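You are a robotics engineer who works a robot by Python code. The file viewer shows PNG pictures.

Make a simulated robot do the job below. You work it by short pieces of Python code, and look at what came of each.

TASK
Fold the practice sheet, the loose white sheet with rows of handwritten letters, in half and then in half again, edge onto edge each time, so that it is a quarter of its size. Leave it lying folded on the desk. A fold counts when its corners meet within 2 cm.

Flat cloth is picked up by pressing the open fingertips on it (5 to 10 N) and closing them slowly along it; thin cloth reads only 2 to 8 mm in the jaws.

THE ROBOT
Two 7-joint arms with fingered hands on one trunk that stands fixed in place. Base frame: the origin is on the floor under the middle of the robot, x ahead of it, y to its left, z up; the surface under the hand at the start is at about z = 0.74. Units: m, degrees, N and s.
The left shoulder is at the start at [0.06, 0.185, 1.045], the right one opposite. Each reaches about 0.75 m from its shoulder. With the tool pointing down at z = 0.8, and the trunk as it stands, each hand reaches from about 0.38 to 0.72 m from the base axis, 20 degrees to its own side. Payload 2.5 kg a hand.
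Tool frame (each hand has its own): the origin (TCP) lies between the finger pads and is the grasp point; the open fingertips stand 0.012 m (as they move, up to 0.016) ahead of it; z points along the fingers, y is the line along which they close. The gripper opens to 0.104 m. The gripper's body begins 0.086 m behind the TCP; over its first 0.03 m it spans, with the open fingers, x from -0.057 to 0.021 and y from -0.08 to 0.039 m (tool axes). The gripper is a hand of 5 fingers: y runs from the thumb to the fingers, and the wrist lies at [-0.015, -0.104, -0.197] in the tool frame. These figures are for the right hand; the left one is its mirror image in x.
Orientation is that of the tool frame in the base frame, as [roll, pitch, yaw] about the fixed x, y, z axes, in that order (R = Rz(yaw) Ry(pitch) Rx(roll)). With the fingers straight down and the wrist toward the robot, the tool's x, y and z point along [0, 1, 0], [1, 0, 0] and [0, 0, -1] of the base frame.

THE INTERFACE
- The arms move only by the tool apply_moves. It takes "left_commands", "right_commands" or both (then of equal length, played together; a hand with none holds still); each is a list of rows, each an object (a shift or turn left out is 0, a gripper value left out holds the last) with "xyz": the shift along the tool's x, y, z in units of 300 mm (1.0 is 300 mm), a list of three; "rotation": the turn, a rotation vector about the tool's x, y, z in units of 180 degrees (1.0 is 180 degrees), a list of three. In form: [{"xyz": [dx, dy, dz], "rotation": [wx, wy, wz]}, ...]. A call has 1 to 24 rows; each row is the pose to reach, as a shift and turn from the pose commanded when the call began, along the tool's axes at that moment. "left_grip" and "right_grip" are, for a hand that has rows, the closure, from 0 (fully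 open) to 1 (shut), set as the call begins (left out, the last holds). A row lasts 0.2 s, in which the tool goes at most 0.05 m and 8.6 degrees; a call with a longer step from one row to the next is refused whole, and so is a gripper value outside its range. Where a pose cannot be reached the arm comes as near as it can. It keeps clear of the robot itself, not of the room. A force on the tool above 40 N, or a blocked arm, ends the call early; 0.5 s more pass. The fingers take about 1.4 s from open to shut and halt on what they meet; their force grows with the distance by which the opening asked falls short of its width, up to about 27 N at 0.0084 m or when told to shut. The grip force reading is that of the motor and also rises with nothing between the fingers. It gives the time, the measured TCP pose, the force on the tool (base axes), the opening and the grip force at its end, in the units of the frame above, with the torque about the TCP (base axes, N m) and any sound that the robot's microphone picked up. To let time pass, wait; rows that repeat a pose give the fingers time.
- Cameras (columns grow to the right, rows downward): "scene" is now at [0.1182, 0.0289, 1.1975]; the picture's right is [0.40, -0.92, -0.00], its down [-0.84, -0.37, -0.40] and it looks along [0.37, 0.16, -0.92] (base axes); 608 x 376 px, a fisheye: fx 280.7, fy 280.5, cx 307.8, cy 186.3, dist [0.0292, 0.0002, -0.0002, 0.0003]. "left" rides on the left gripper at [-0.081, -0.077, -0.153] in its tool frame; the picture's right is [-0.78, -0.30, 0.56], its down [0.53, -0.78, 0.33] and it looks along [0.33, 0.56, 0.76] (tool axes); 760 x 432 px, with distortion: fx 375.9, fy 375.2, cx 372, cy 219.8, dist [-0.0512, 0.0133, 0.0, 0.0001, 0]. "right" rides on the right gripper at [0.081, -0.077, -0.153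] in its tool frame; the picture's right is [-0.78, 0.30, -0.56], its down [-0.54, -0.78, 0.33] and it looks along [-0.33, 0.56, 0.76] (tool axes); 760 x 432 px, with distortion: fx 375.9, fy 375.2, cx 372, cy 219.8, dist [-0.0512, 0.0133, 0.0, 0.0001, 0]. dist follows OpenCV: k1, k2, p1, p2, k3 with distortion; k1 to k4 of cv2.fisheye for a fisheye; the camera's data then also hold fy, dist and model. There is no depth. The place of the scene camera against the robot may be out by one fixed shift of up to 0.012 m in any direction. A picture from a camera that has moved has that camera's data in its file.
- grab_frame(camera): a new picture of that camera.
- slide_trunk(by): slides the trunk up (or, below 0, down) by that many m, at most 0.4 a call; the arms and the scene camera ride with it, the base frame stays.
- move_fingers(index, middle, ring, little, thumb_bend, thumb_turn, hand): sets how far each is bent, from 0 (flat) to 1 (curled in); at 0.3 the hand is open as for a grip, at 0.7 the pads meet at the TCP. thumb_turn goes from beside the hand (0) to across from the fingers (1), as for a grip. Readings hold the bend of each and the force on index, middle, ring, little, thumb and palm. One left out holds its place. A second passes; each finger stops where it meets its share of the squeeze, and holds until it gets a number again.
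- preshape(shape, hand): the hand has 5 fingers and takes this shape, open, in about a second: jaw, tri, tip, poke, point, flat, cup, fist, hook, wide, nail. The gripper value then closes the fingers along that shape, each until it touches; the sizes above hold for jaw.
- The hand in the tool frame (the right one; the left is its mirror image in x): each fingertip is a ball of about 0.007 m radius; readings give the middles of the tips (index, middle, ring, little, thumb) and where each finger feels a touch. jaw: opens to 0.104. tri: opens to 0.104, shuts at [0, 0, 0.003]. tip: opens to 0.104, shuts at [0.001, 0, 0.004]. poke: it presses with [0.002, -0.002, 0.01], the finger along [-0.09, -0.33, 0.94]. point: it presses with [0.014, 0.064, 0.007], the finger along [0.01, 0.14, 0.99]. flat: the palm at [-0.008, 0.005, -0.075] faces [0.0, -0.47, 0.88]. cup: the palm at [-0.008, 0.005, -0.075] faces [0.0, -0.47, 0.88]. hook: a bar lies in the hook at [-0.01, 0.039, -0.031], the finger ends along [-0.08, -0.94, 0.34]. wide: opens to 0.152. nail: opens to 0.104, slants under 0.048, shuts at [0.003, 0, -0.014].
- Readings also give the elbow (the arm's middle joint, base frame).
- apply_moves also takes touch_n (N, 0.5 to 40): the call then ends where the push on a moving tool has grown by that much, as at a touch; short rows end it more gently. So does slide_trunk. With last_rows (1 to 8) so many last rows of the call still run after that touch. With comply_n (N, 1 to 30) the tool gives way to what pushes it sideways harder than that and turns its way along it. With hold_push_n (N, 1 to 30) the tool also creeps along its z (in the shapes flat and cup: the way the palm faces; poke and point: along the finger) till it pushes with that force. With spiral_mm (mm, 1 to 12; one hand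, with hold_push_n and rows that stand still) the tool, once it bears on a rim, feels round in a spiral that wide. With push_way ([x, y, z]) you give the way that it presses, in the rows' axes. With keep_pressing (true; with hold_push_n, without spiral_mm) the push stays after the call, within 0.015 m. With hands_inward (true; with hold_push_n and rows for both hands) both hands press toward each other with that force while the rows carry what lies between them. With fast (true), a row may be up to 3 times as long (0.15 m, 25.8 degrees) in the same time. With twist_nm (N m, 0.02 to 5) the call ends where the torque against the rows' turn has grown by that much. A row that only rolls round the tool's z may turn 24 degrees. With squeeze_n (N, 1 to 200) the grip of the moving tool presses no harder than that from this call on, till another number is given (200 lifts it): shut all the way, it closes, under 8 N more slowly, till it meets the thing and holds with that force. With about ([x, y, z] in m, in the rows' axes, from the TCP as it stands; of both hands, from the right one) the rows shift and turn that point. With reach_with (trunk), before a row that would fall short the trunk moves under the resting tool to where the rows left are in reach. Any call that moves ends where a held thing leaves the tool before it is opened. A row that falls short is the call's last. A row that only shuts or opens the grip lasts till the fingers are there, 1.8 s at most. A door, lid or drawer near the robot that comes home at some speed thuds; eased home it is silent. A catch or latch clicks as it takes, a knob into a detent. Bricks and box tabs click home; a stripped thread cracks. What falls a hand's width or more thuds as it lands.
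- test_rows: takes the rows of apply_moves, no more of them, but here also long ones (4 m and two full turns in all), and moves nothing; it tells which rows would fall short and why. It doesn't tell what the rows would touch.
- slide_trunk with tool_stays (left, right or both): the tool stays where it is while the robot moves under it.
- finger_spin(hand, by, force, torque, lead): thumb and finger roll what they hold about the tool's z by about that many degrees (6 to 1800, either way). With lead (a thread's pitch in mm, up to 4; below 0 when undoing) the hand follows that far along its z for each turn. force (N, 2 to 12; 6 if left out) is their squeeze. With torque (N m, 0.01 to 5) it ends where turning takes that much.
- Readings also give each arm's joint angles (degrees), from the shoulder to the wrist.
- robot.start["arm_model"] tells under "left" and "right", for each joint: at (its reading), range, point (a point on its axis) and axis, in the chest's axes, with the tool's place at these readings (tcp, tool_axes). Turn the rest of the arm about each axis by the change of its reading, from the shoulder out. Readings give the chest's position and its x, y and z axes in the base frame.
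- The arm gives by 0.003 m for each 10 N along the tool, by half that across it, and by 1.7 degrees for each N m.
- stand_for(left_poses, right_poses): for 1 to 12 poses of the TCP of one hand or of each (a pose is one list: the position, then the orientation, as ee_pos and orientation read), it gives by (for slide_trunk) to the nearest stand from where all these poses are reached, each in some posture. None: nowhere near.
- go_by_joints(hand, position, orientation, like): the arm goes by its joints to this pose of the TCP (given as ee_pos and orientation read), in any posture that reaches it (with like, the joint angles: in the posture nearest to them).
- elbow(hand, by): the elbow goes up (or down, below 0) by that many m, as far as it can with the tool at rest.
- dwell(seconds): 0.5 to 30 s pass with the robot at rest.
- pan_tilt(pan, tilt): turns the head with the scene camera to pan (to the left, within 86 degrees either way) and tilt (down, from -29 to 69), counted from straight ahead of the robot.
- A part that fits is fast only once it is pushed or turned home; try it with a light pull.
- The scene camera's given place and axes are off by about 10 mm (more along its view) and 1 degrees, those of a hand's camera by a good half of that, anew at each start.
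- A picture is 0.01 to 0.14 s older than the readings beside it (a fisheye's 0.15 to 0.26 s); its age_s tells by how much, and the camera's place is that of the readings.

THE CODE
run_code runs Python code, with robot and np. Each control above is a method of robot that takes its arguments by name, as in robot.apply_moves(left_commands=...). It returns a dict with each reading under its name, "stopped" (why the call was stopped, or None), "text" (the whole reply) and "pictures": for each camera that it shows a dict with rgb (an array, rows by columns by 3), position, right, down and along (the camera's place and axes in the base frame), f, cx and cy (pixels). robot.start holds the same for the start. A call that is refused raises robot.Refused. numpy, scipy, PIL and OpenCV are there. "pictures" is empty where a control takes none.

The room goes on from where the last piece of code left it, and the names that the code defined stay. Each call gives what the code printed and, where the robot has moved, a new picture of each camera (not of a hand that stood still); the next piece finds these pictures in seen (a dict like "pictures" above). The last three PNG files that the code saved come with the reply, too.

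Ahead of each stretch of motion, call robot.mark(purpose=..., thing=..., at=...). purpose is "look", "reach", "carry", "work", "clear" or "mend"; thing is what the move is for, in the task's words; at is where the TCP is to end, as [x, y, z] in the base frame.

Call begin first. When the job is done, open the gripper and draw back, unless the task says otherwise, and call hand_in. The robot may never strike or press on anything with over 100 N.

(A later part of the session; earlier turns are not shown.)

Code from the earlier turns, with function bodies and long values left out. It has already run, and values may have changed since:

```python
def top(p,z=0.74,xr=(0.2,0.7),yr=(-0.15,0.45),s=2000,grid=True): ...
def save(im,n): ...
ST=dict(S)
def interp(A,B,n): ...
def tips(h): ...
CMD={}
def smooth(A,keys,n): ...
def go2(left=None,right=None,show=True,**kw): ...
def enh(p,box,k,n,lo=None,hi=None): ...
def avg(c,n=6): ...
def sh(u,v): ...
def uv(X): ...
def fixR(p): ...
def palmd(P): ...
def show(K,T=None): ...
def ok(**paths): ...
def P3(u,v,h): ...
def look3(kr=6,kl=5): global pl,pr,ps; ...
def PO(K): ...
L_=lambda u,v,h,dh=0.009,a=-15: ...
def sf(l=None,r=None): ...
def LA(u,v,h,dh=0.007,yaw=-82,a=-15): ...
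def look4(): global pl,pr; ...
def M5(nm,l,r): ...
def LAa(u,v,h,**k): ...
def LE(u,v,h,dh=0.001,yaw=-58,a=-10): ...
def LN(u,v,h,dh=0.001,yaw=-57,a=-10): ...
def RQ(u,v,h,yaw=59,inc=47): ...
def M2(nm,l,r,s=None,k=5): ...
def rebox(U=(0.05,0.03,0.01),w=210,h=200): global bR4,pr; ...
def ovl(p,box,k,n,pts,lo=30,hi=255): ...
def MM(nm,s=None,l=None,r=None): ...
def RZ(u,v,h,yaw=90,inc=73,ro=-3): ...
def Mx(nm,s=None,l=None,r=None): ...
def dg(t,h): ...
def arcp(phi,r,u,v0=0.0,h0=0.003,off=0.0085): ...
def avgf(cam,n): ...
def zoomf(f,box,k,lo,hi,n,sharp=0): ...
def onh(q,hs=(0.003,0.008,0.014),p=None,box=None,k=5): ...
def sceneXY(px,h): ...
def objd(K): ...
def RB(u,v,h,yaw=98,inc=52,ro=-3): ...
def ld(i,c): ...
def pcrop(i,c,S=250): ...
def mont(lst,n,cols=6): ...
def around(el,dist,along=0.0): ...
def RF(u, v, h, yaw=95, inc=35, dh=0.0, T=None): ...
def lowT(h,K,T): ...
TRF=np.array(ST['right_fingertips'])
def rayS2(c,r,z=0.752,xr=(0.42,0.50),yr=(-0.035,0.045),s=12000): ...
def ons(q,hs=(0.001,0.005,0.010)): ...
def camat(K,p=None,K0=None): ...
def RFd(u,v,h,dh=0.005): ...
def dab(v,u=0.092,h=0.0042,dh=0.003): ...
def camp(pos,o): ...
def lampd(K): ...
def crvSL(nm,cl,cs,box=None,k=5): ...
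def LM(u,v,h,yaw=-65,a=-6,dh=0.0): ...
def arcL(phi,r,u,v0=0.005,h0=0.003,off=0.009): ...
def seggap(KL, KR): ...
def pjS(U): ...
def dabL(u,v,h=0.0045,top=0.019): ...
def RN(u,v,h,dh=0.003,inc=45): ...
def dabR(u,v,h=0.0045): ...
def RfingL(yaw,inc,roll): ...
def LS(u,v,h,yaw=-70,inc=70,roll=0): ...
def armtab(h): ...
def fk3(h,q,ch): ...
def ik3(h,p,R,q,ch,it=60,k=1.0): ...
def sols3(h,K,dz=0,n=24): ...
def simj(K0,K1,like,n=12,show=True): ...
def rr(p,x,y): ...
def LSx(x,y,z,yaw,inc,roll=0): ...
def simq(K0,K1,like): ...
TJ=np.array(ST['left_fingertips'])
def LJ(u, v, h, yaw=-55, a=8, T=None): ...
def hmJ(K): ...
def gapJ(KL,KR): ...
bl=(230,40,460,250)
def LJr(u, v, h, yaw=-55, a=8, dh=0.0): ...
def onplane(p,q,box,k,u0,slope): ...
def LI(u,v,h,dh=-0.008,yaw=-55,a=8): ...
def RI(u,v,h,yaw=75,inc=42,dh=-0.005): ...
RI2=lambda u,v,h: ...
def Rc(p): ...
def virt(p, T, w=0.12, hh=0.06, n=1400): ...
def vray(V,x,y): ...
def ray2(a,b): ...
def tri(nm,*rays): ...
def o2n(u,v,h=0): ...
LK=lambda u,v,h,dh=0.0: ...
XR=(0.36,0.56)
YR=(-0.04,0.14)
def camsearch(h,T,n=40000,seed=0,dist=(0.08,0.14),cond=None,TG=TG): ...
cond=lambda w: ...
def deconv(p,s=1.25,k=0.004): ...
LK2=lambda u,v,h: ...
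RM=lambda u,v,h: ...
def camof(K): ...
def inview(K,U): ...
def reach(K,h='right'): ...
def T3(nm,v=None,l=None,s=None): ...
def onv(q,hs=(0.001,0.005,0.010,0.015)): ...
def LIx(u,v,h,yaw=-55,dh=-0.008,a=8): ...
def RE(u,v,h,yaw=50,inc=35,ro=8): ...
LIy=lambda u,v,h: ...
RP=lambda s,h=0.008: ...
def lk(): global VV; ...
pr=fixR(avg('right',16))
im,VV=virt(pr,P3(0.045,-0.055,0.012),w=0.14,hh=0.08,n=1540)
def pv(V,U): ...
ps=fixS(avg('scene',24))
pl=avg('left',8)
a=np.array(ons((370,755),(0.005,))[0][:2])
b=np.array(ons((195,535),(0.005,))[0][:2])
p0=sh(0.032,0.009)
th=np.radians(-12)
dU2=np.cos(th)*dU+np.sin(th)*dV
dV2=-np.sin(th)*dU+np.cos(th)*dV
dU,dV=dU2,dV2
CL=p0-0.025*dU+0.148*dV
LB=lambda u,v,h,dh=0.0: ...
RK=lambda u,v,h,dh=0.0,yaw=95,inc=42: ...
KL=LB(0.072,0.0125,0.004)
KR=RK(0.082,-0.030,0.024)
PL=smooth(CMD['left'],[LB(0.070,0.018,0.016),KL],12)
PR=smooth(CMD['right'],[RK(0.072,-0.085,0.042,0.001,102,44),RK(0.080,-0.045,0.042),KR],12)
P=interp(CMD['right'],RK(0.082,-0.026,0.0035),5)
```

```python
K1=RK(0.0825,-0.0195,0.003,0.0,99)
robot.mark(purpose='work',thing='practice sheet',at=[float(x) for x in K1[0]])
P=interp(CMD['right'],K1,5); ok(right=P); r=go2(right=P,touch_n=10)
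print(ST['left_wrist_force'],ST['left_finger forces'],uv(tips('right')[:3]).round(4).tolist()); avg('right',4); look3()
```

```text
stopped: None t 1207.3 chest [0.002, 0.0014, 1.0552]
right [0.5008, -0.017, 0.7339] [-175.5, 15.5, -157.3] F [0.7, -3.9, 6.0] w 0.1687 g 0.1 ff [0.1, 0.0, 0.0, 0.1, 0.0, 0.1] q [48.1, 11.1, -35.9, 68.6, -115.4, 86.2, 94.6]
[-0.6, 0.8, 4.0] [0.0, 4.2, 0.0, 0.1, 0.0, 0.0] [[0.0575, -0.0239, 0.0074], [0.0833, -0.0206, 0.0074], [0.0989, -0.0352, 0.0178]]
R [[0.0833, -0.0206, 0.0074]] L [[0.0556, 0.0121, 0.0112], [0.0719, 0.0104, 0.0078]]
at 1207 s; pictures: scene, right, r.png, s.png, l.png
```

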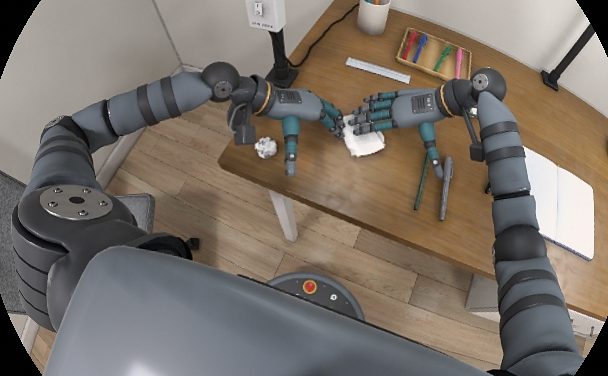

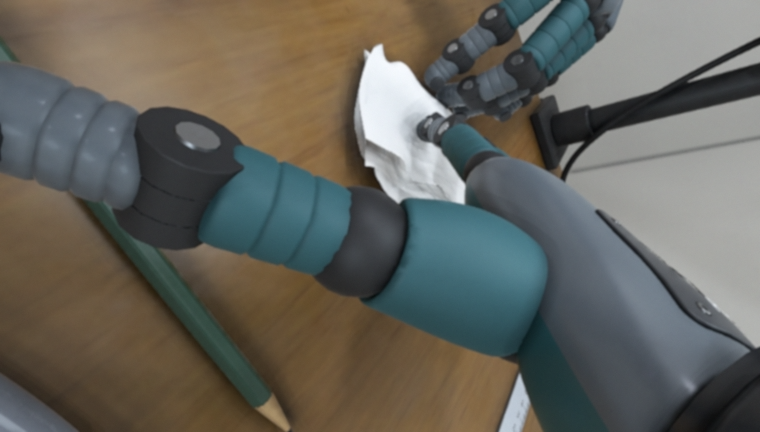

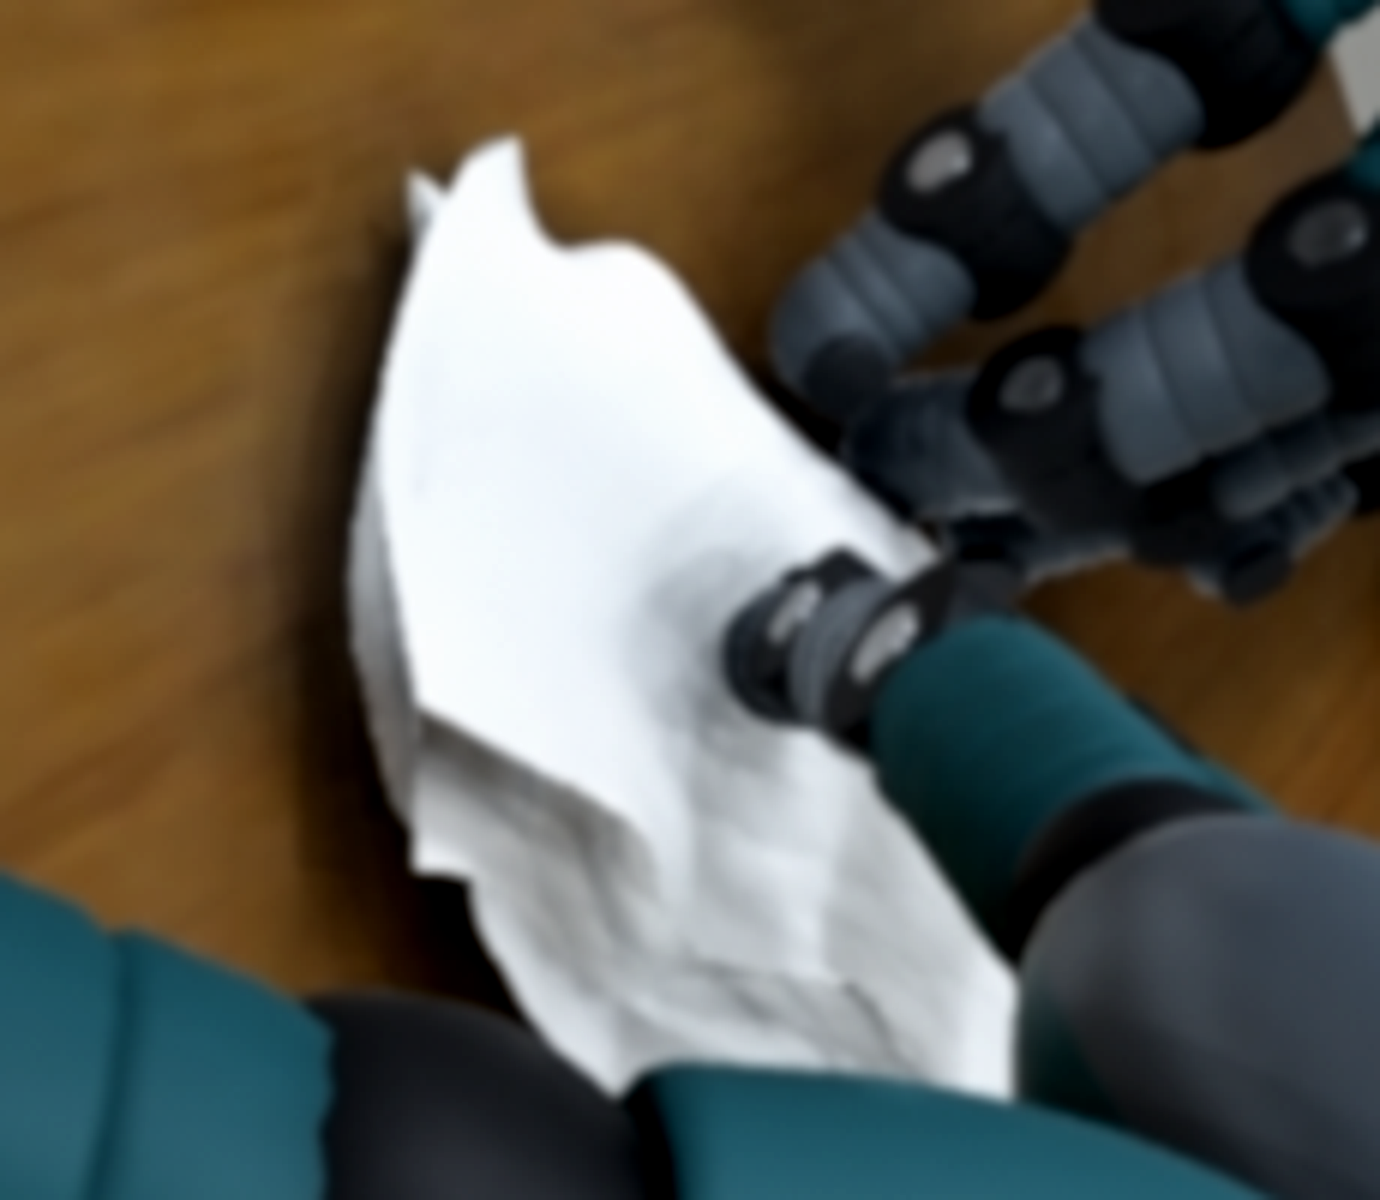

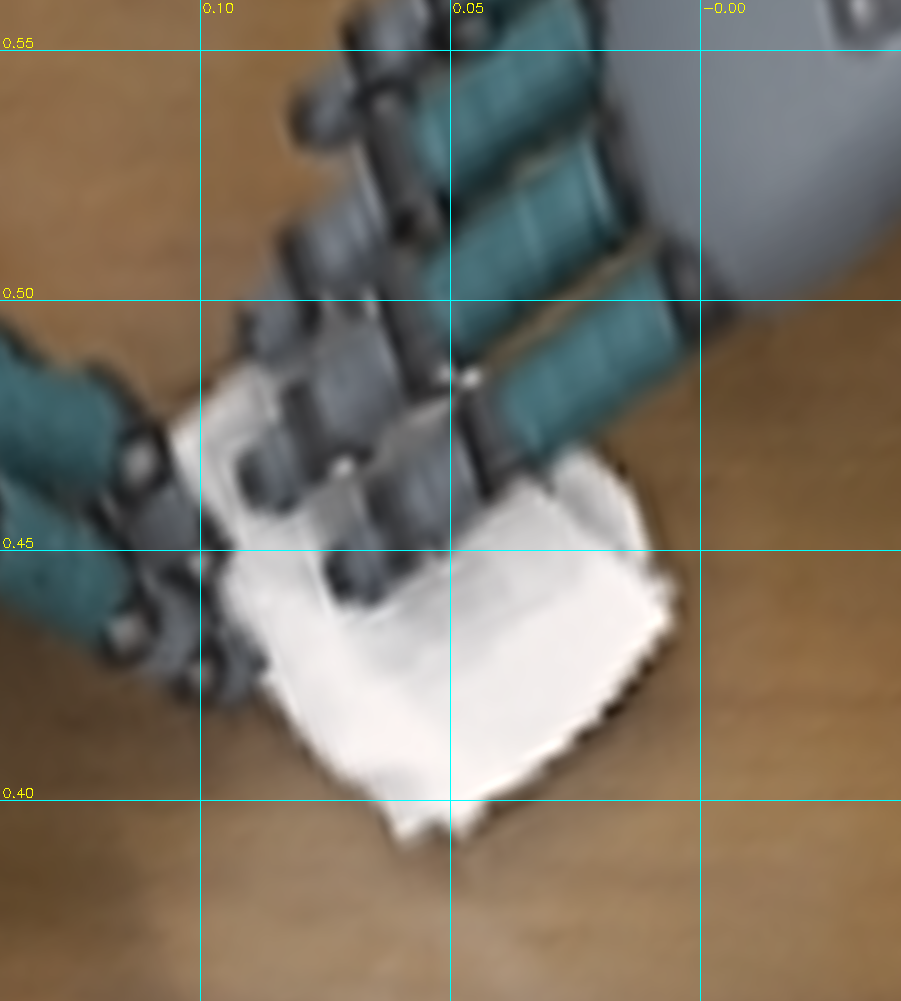

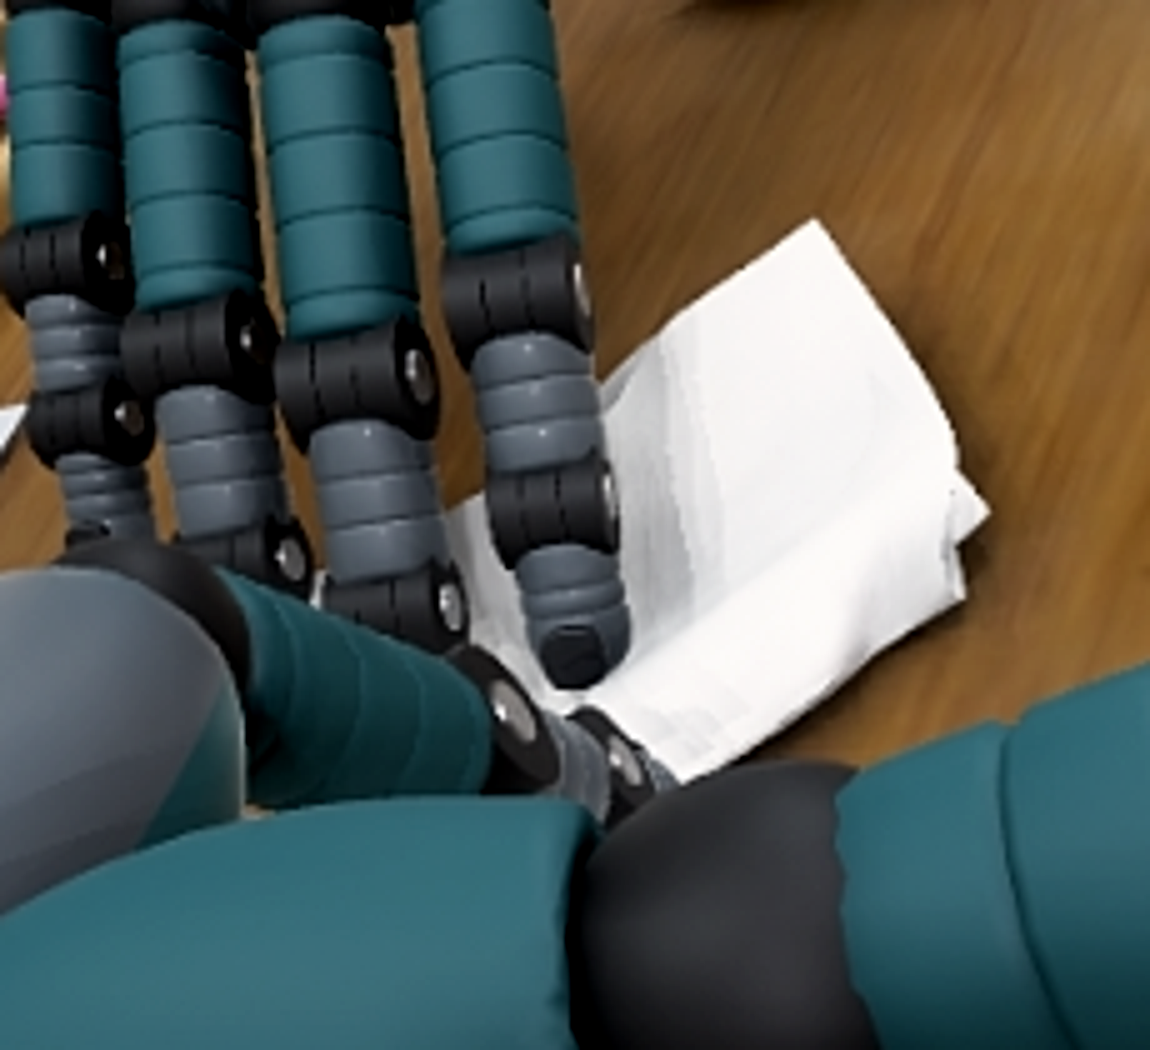

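```python
K1=RK(0.083,-0.0135,0.003,0.0,100)
robot.mark(purpose='work',thing='practice sheet',at=[float(x) for x in K1[0]])
P=interp(CMD['right'],K1,5); ok(right=P); r=go2(right=P,touch_n=10)
print(ST['left_wrist_force'],ST['left_finger forces'],uv(tips('right')[:3]).round(4).tolist()); avg('right',4); look3()
```

```text
stopped: None t 1208.8 chest [0.0018, 0.0013, 1.0552]
right [0.4991, -0.0134, 0.734] [-175.4, 15.4, -156.3] F [3.0, -5.2, 6.8] w 0.1687 g 0.1 ff [0.0, 0.0, 0.0, 0.0, 0.0, 0.0] q [48.6, 10.4, -36.2, 67.6, -115.2, 86.3, 93.8]
[-1.6, 2.4, 4.1] [0.0, 3.8, 0.0, 0.0, 0.0, 0.0] [[0.0575, -0.0203, 0.0082], [0.0832, -0.018, 0.0072], [0.0984, -0.0304, 0.0177]]
R [[0.0832, -0.018, 0.0072]] L [[0.0553, 0.0133, 0.0088], [0.0717, 0.0122, 0.0078]]
at 1209 s; pictures: scene, right, r.png, s.png, l.png
```

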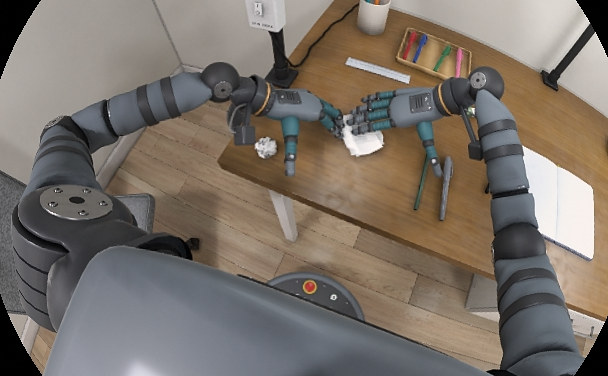

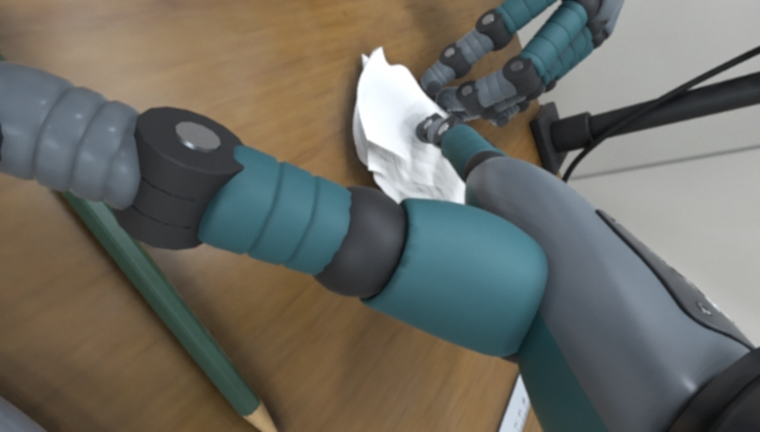

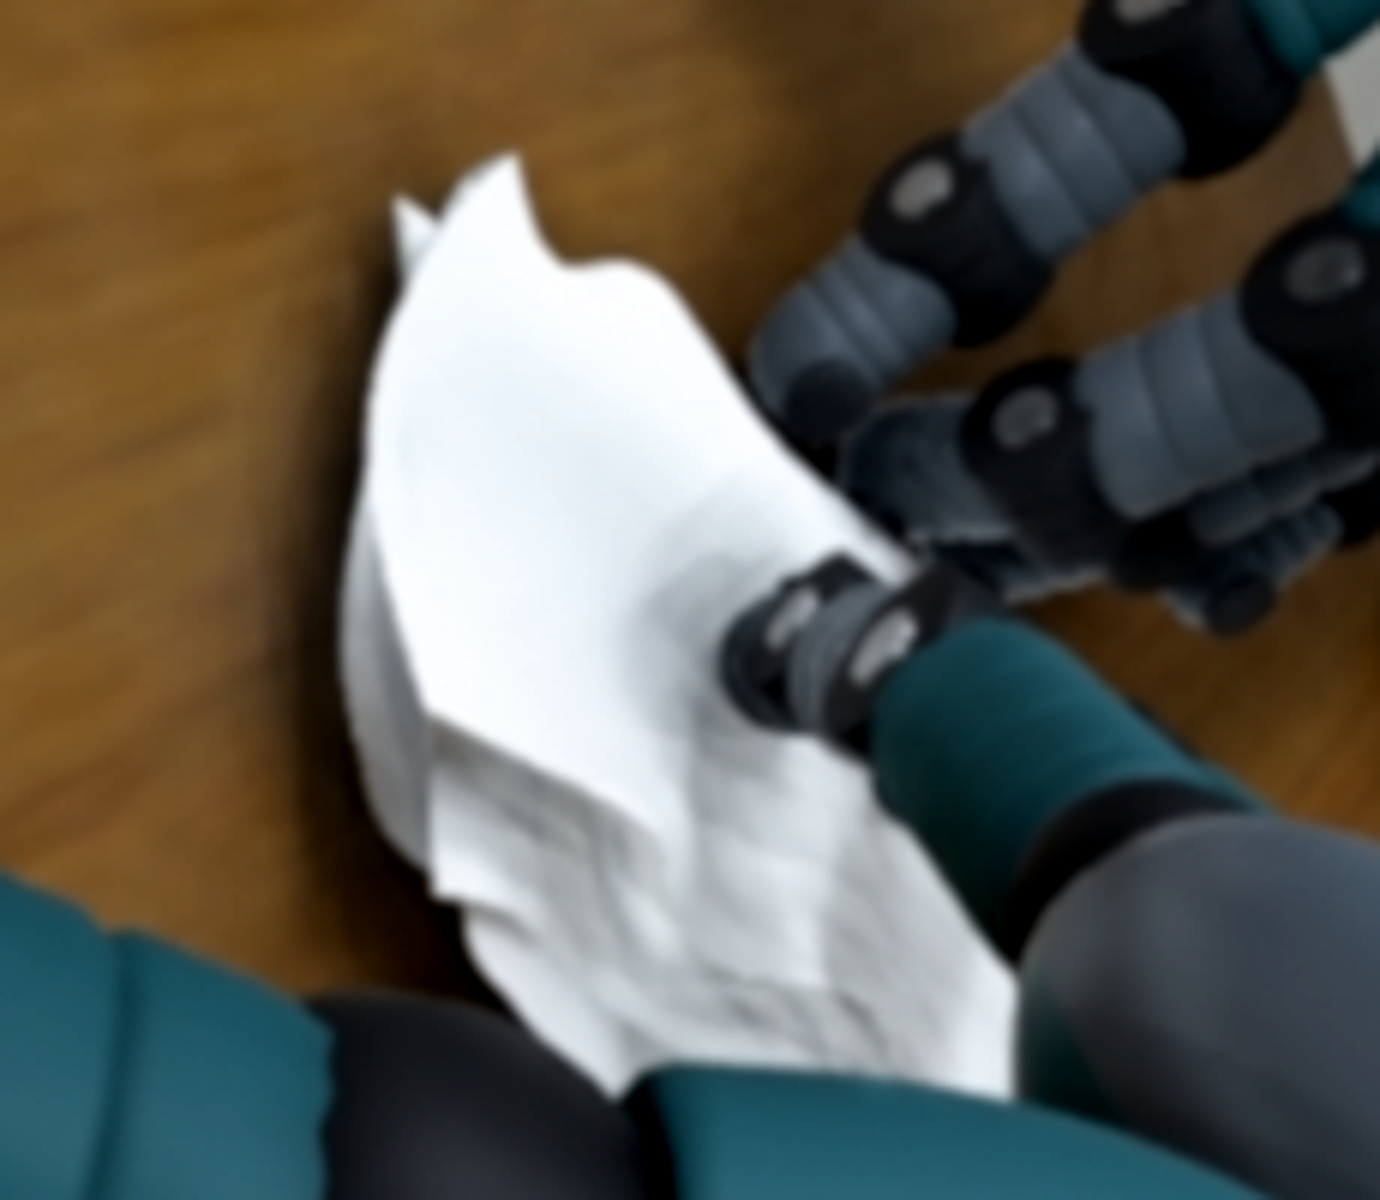

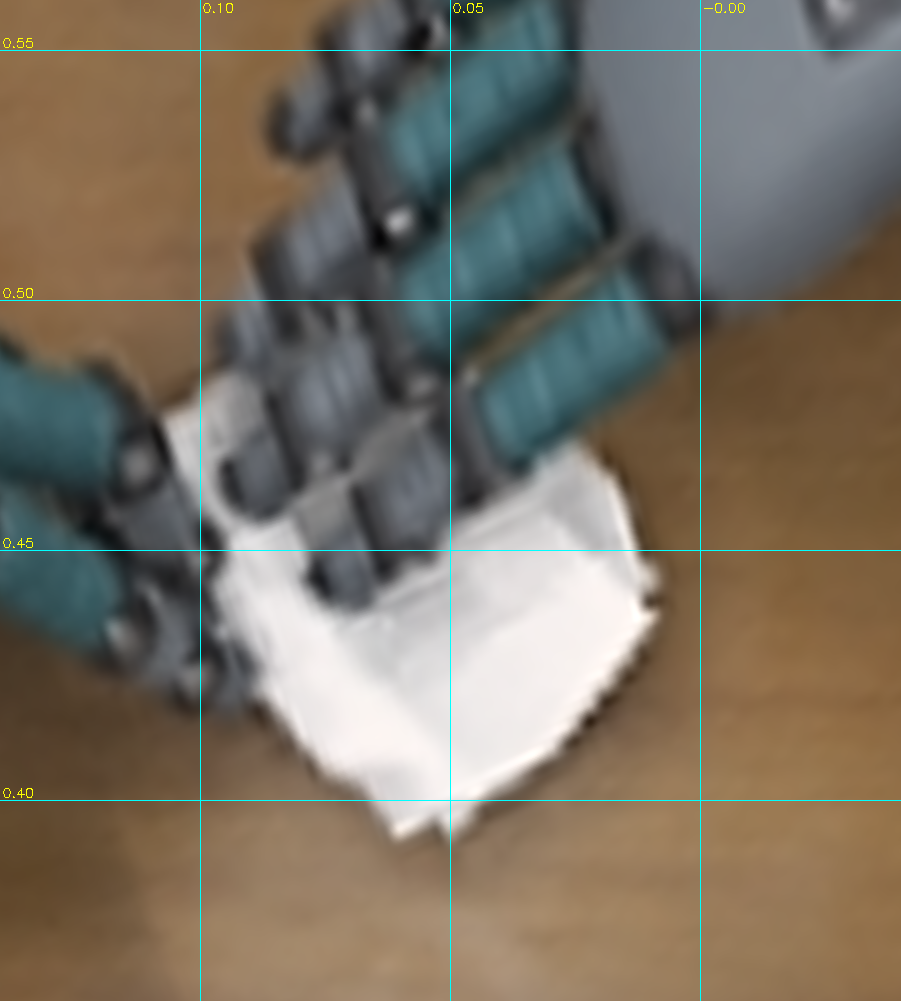

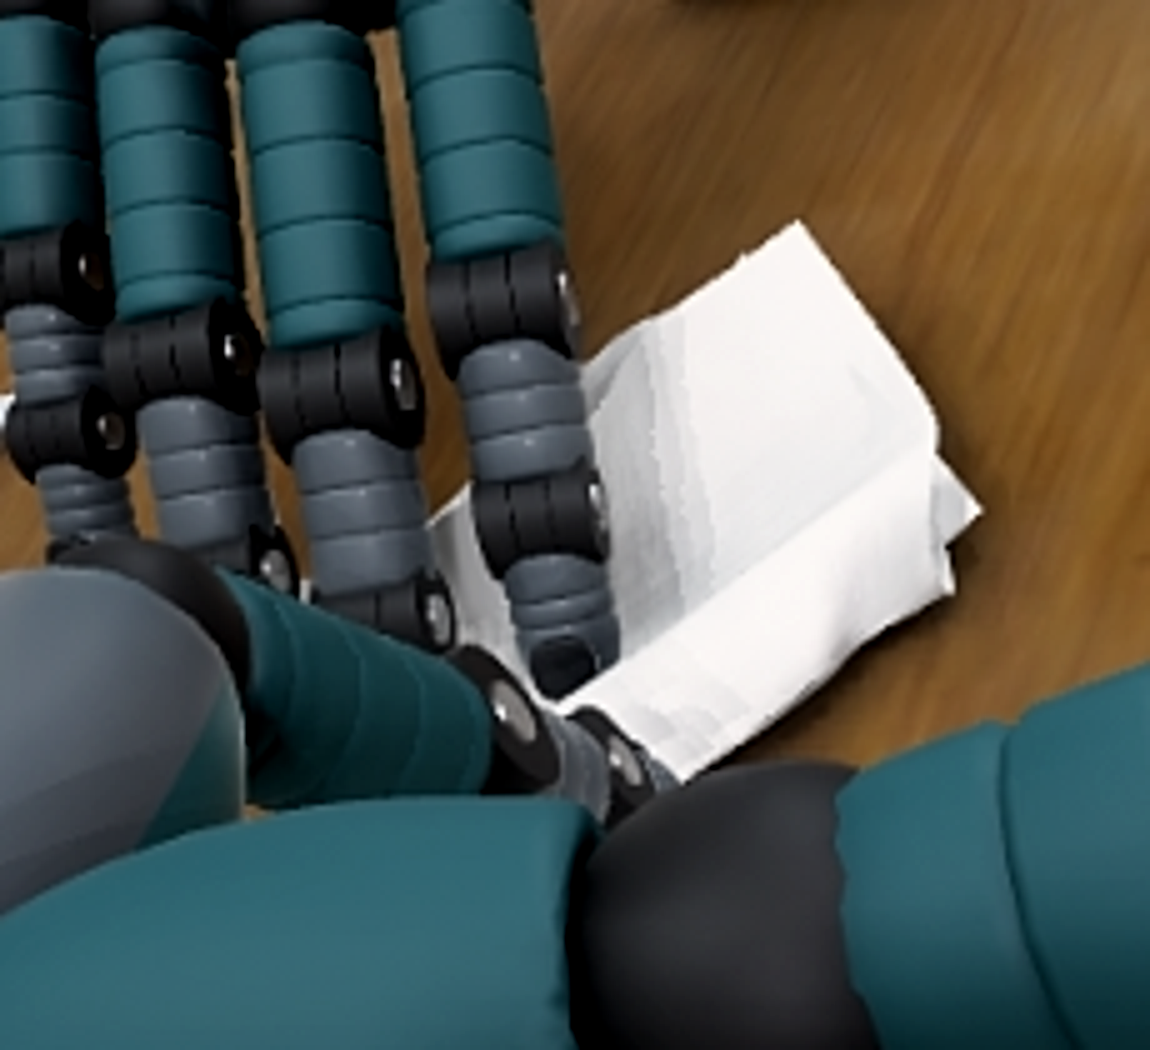

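```python
K1=RK(0.0835,-0.0090,0.0025,0.0,102)
robot.mark(purpose='work',thing='practice sheet',at=[float(x) for x in K1[0]])
P=interp(CMD['right'],K1,4); ok(right=P); r=go2(right=P,touch_n=8)
print(ST['left_wrist_force'],ST['left_finger forces'],uv(tips('right')[:3]).round(4).tolist()); avg('right',4); look3()
```

```text
stopped: None t 1210.1 chest [0.0016, 0.0015, 1.0552]
right [0.5019, -0.0091, 0.7331] [-175.8, 15.3, -154.7] F [3.2, -6.1, 7.5] w 0.1688 g 0.0 ff [0.0, 0.1, 0.0, 0.0, 0.0, 0.0] q [49.7, 9.4, -36.6, 65.2, -114.5, 86.5, 91.4]
[-3.5, 3.8, 5.4] [0.1, 3.5, 0.0, 0.1, 0.0, 0.0] [[0.0595, -0.0185, 0.008], [0.0846, -0.0154, 0.0075], [0.1006, -0.0274, 0.0174]]
R [[0.0846, -0.0154, 0.0075]] L [[0.0564, 0.0152, 0.0076], [0.0735, 0.0125, 0.0066]]
at 1210 s; pictures: scene, right, r.png, s.png, l.png
```

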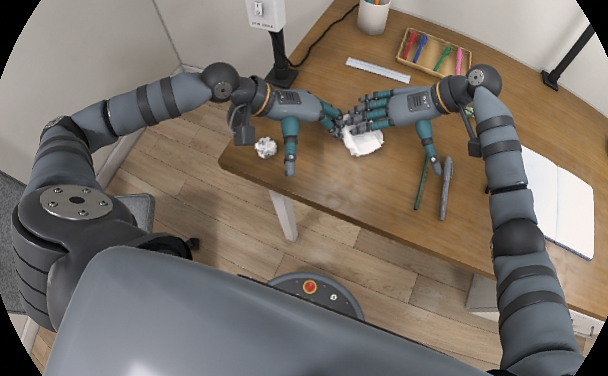

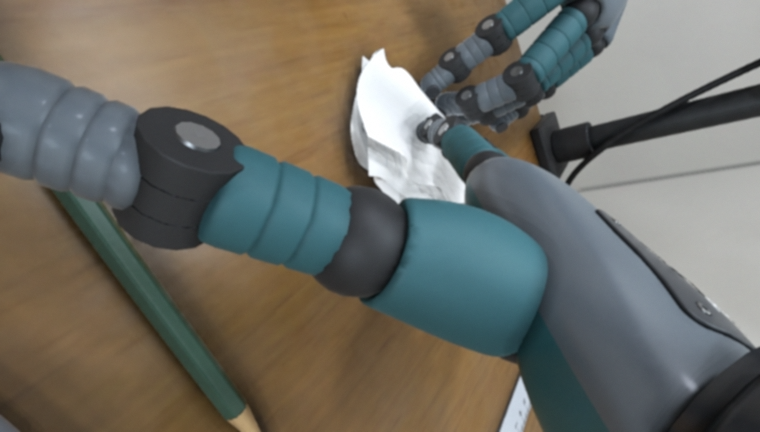

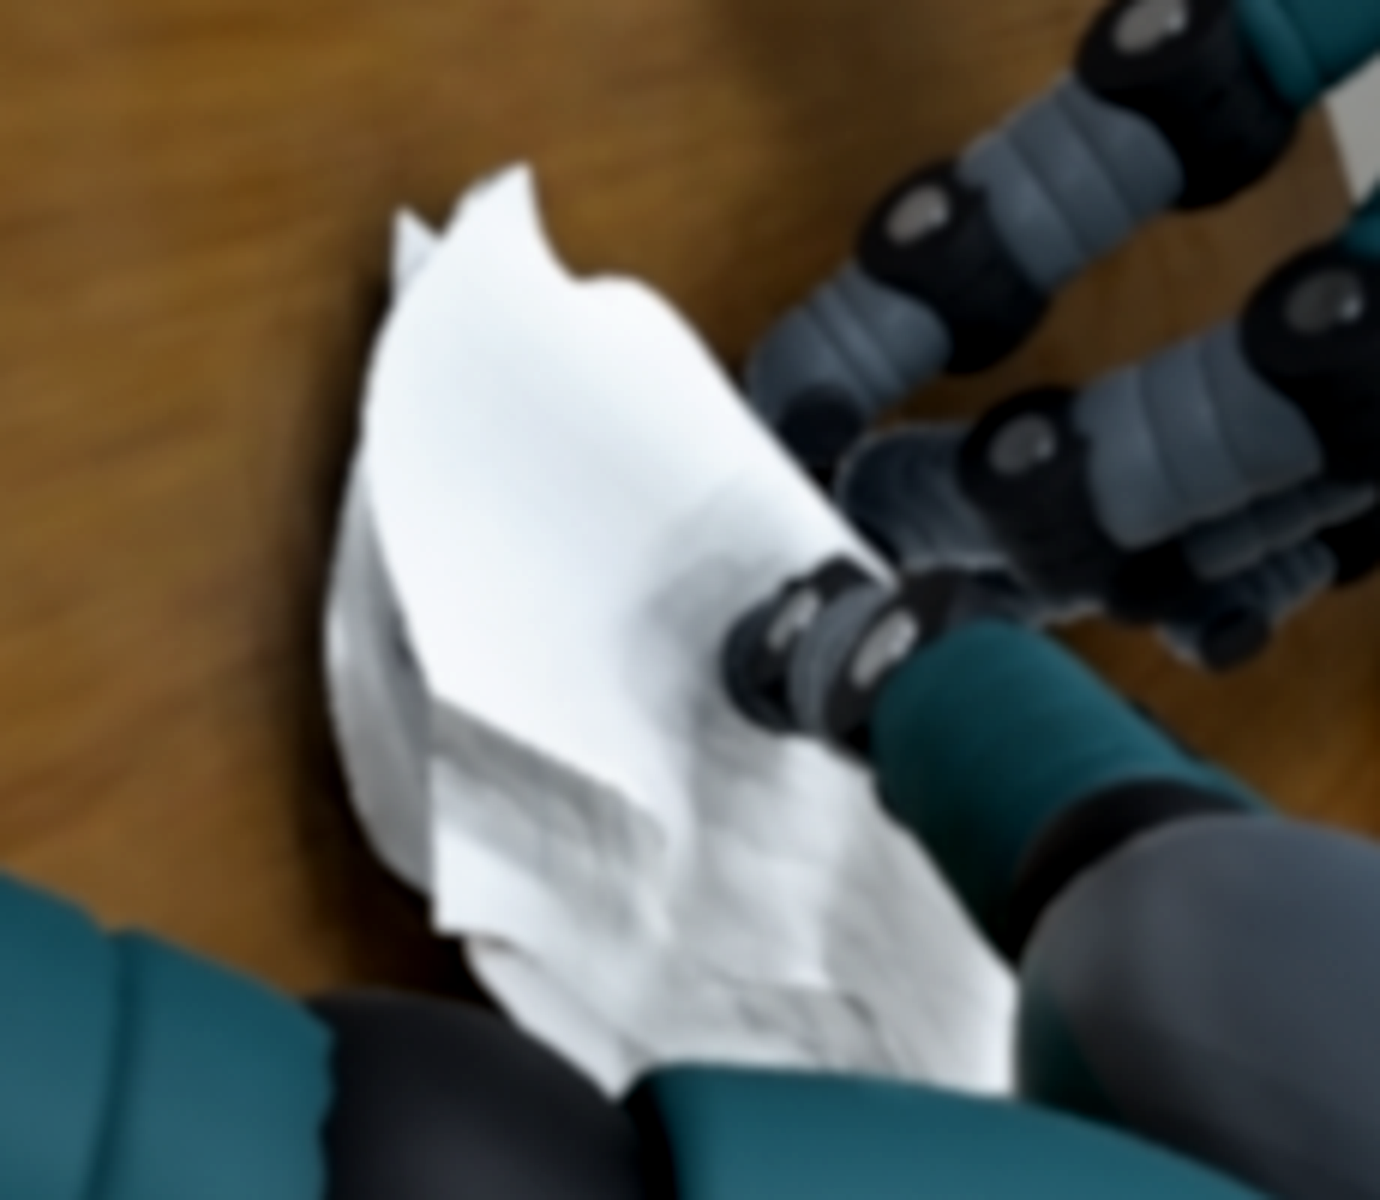

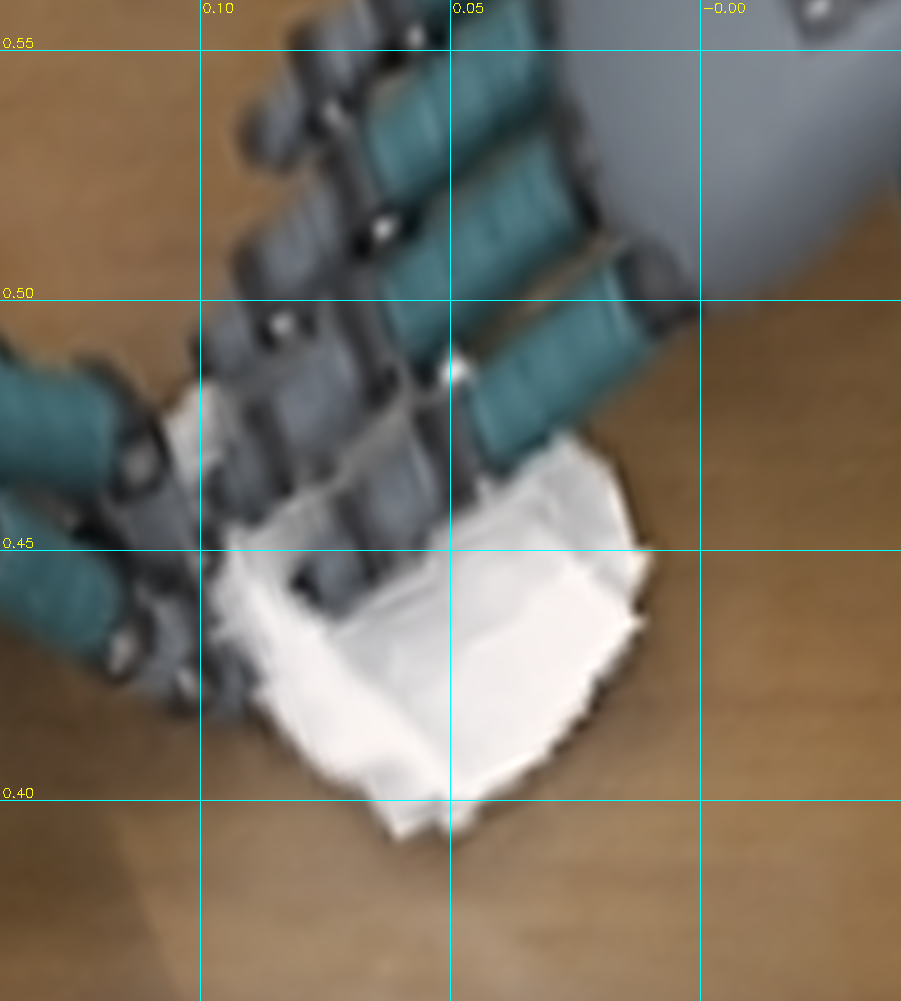

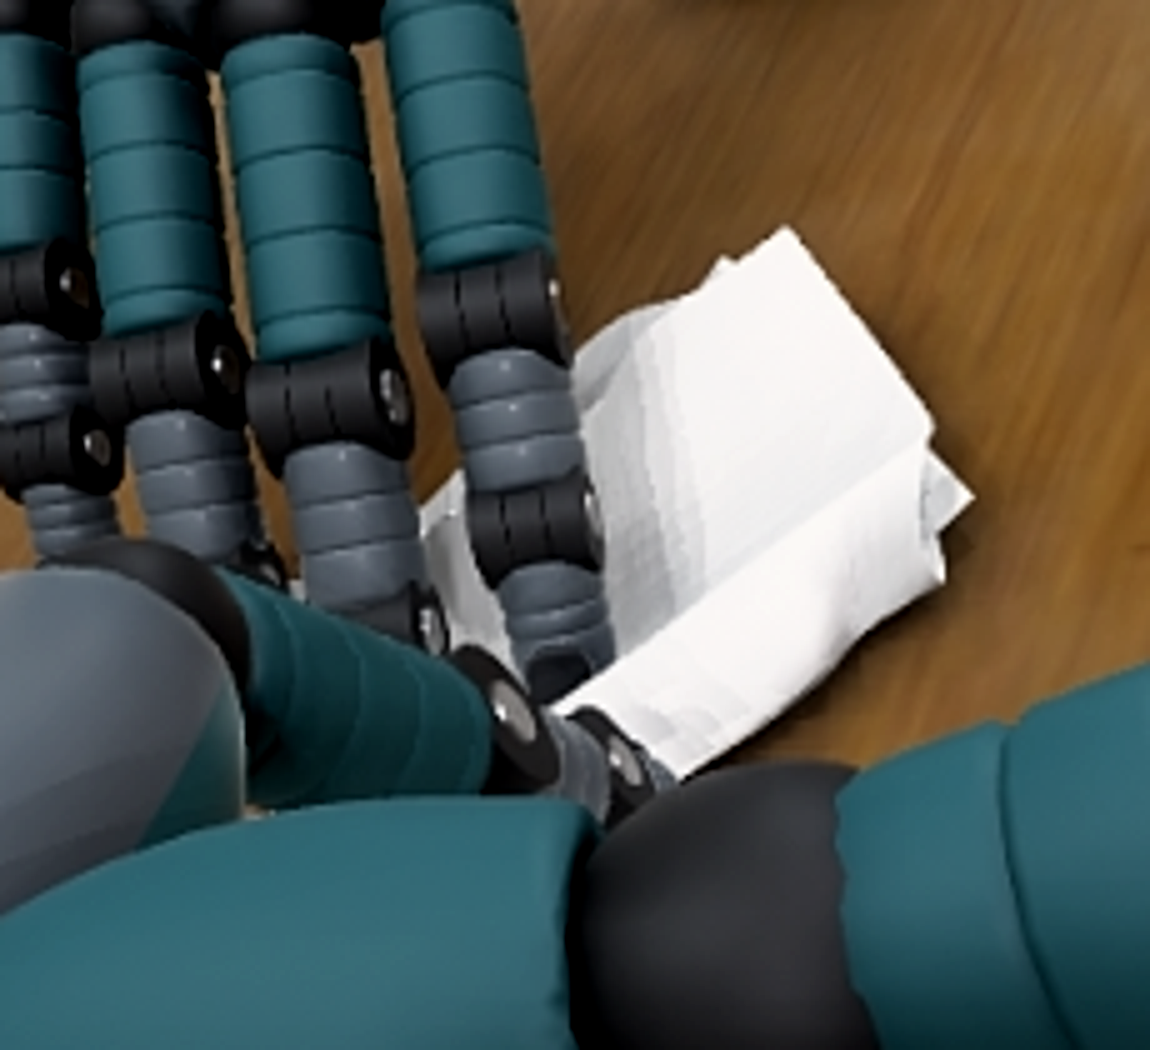

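```python
keys=[RK(0.0840,-0.0150,0.0065,0.0,101),RK(0.0835,-0.022,0.018,0.0,100),RK(0.078,-0.050,0.040,0.0,98),RK(0.066,-0.100,0.030,0.002,98,45)]
P=smooth(CMD['right'],keys,16); ok(right=P)
robot.mark(purpose='clear',thing='practice sheet',at=[float(x) for x in P[-1][0]])
r=go2(right=P)
def free(c=(0.05,-0.045,0.012)):
    global VV,pr
    avg('right',4); rebox(c,220,170); look3(); pr=fixR(avg('right',10))
    im,VV=virt(pr,P3(*c),w=0.14,hh=0.085,n=1540)
    save(np.clip((im-30)/(255-30)*255,0,255).astype(np.uint8),'v.png'); save(top(ps,0.745,XR,YR,5000),'s2.png'); enh(pl,bl,5,'l2.png',40,255)
free()
```

```text
stopped: stopped in row 7 (right hand): the held thing left the tool; the commanded pose is now the measured one t 1212.0 chest [0.004, 0.0006, 1.0545]
right [0.507, -0.026, 0.7554] [-174.1, 15.0, -156.3] F [-0.3, -0.3, -0.3] w 0.1682 g 0.1 ff [0.1, 0.1, 0.0, 0.0, 0.1, 0.0] q [51.3, 11.7, -36.1, 68.8, -114.4, 89.2, 95.5]
stopped: None t 1214.8 chest [0.004, 0.0004, 1.0545]
right [0.5302, -0.0945, 0.7632] [-172.2, 11.3, -160.8] F [0.0, -0.3, 0.2] w 0.1682 g 0.0 ff [0.0, 0.0, 0.1, 0.1, 0.0, 0.0] q [56.5, 16.3, -34.6, 60.3, -112.5, 92.5, 92.5]
(308, 0, 528, 170)
R [[0.0657, -0.1032, 0.0302]] L [[0.0537, 0.0111, 0.0093], [0.0718, 0.0093, 0.0075]]
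at 1215 s; pictures: scene, right, v.png, s2.png, l2.png
```

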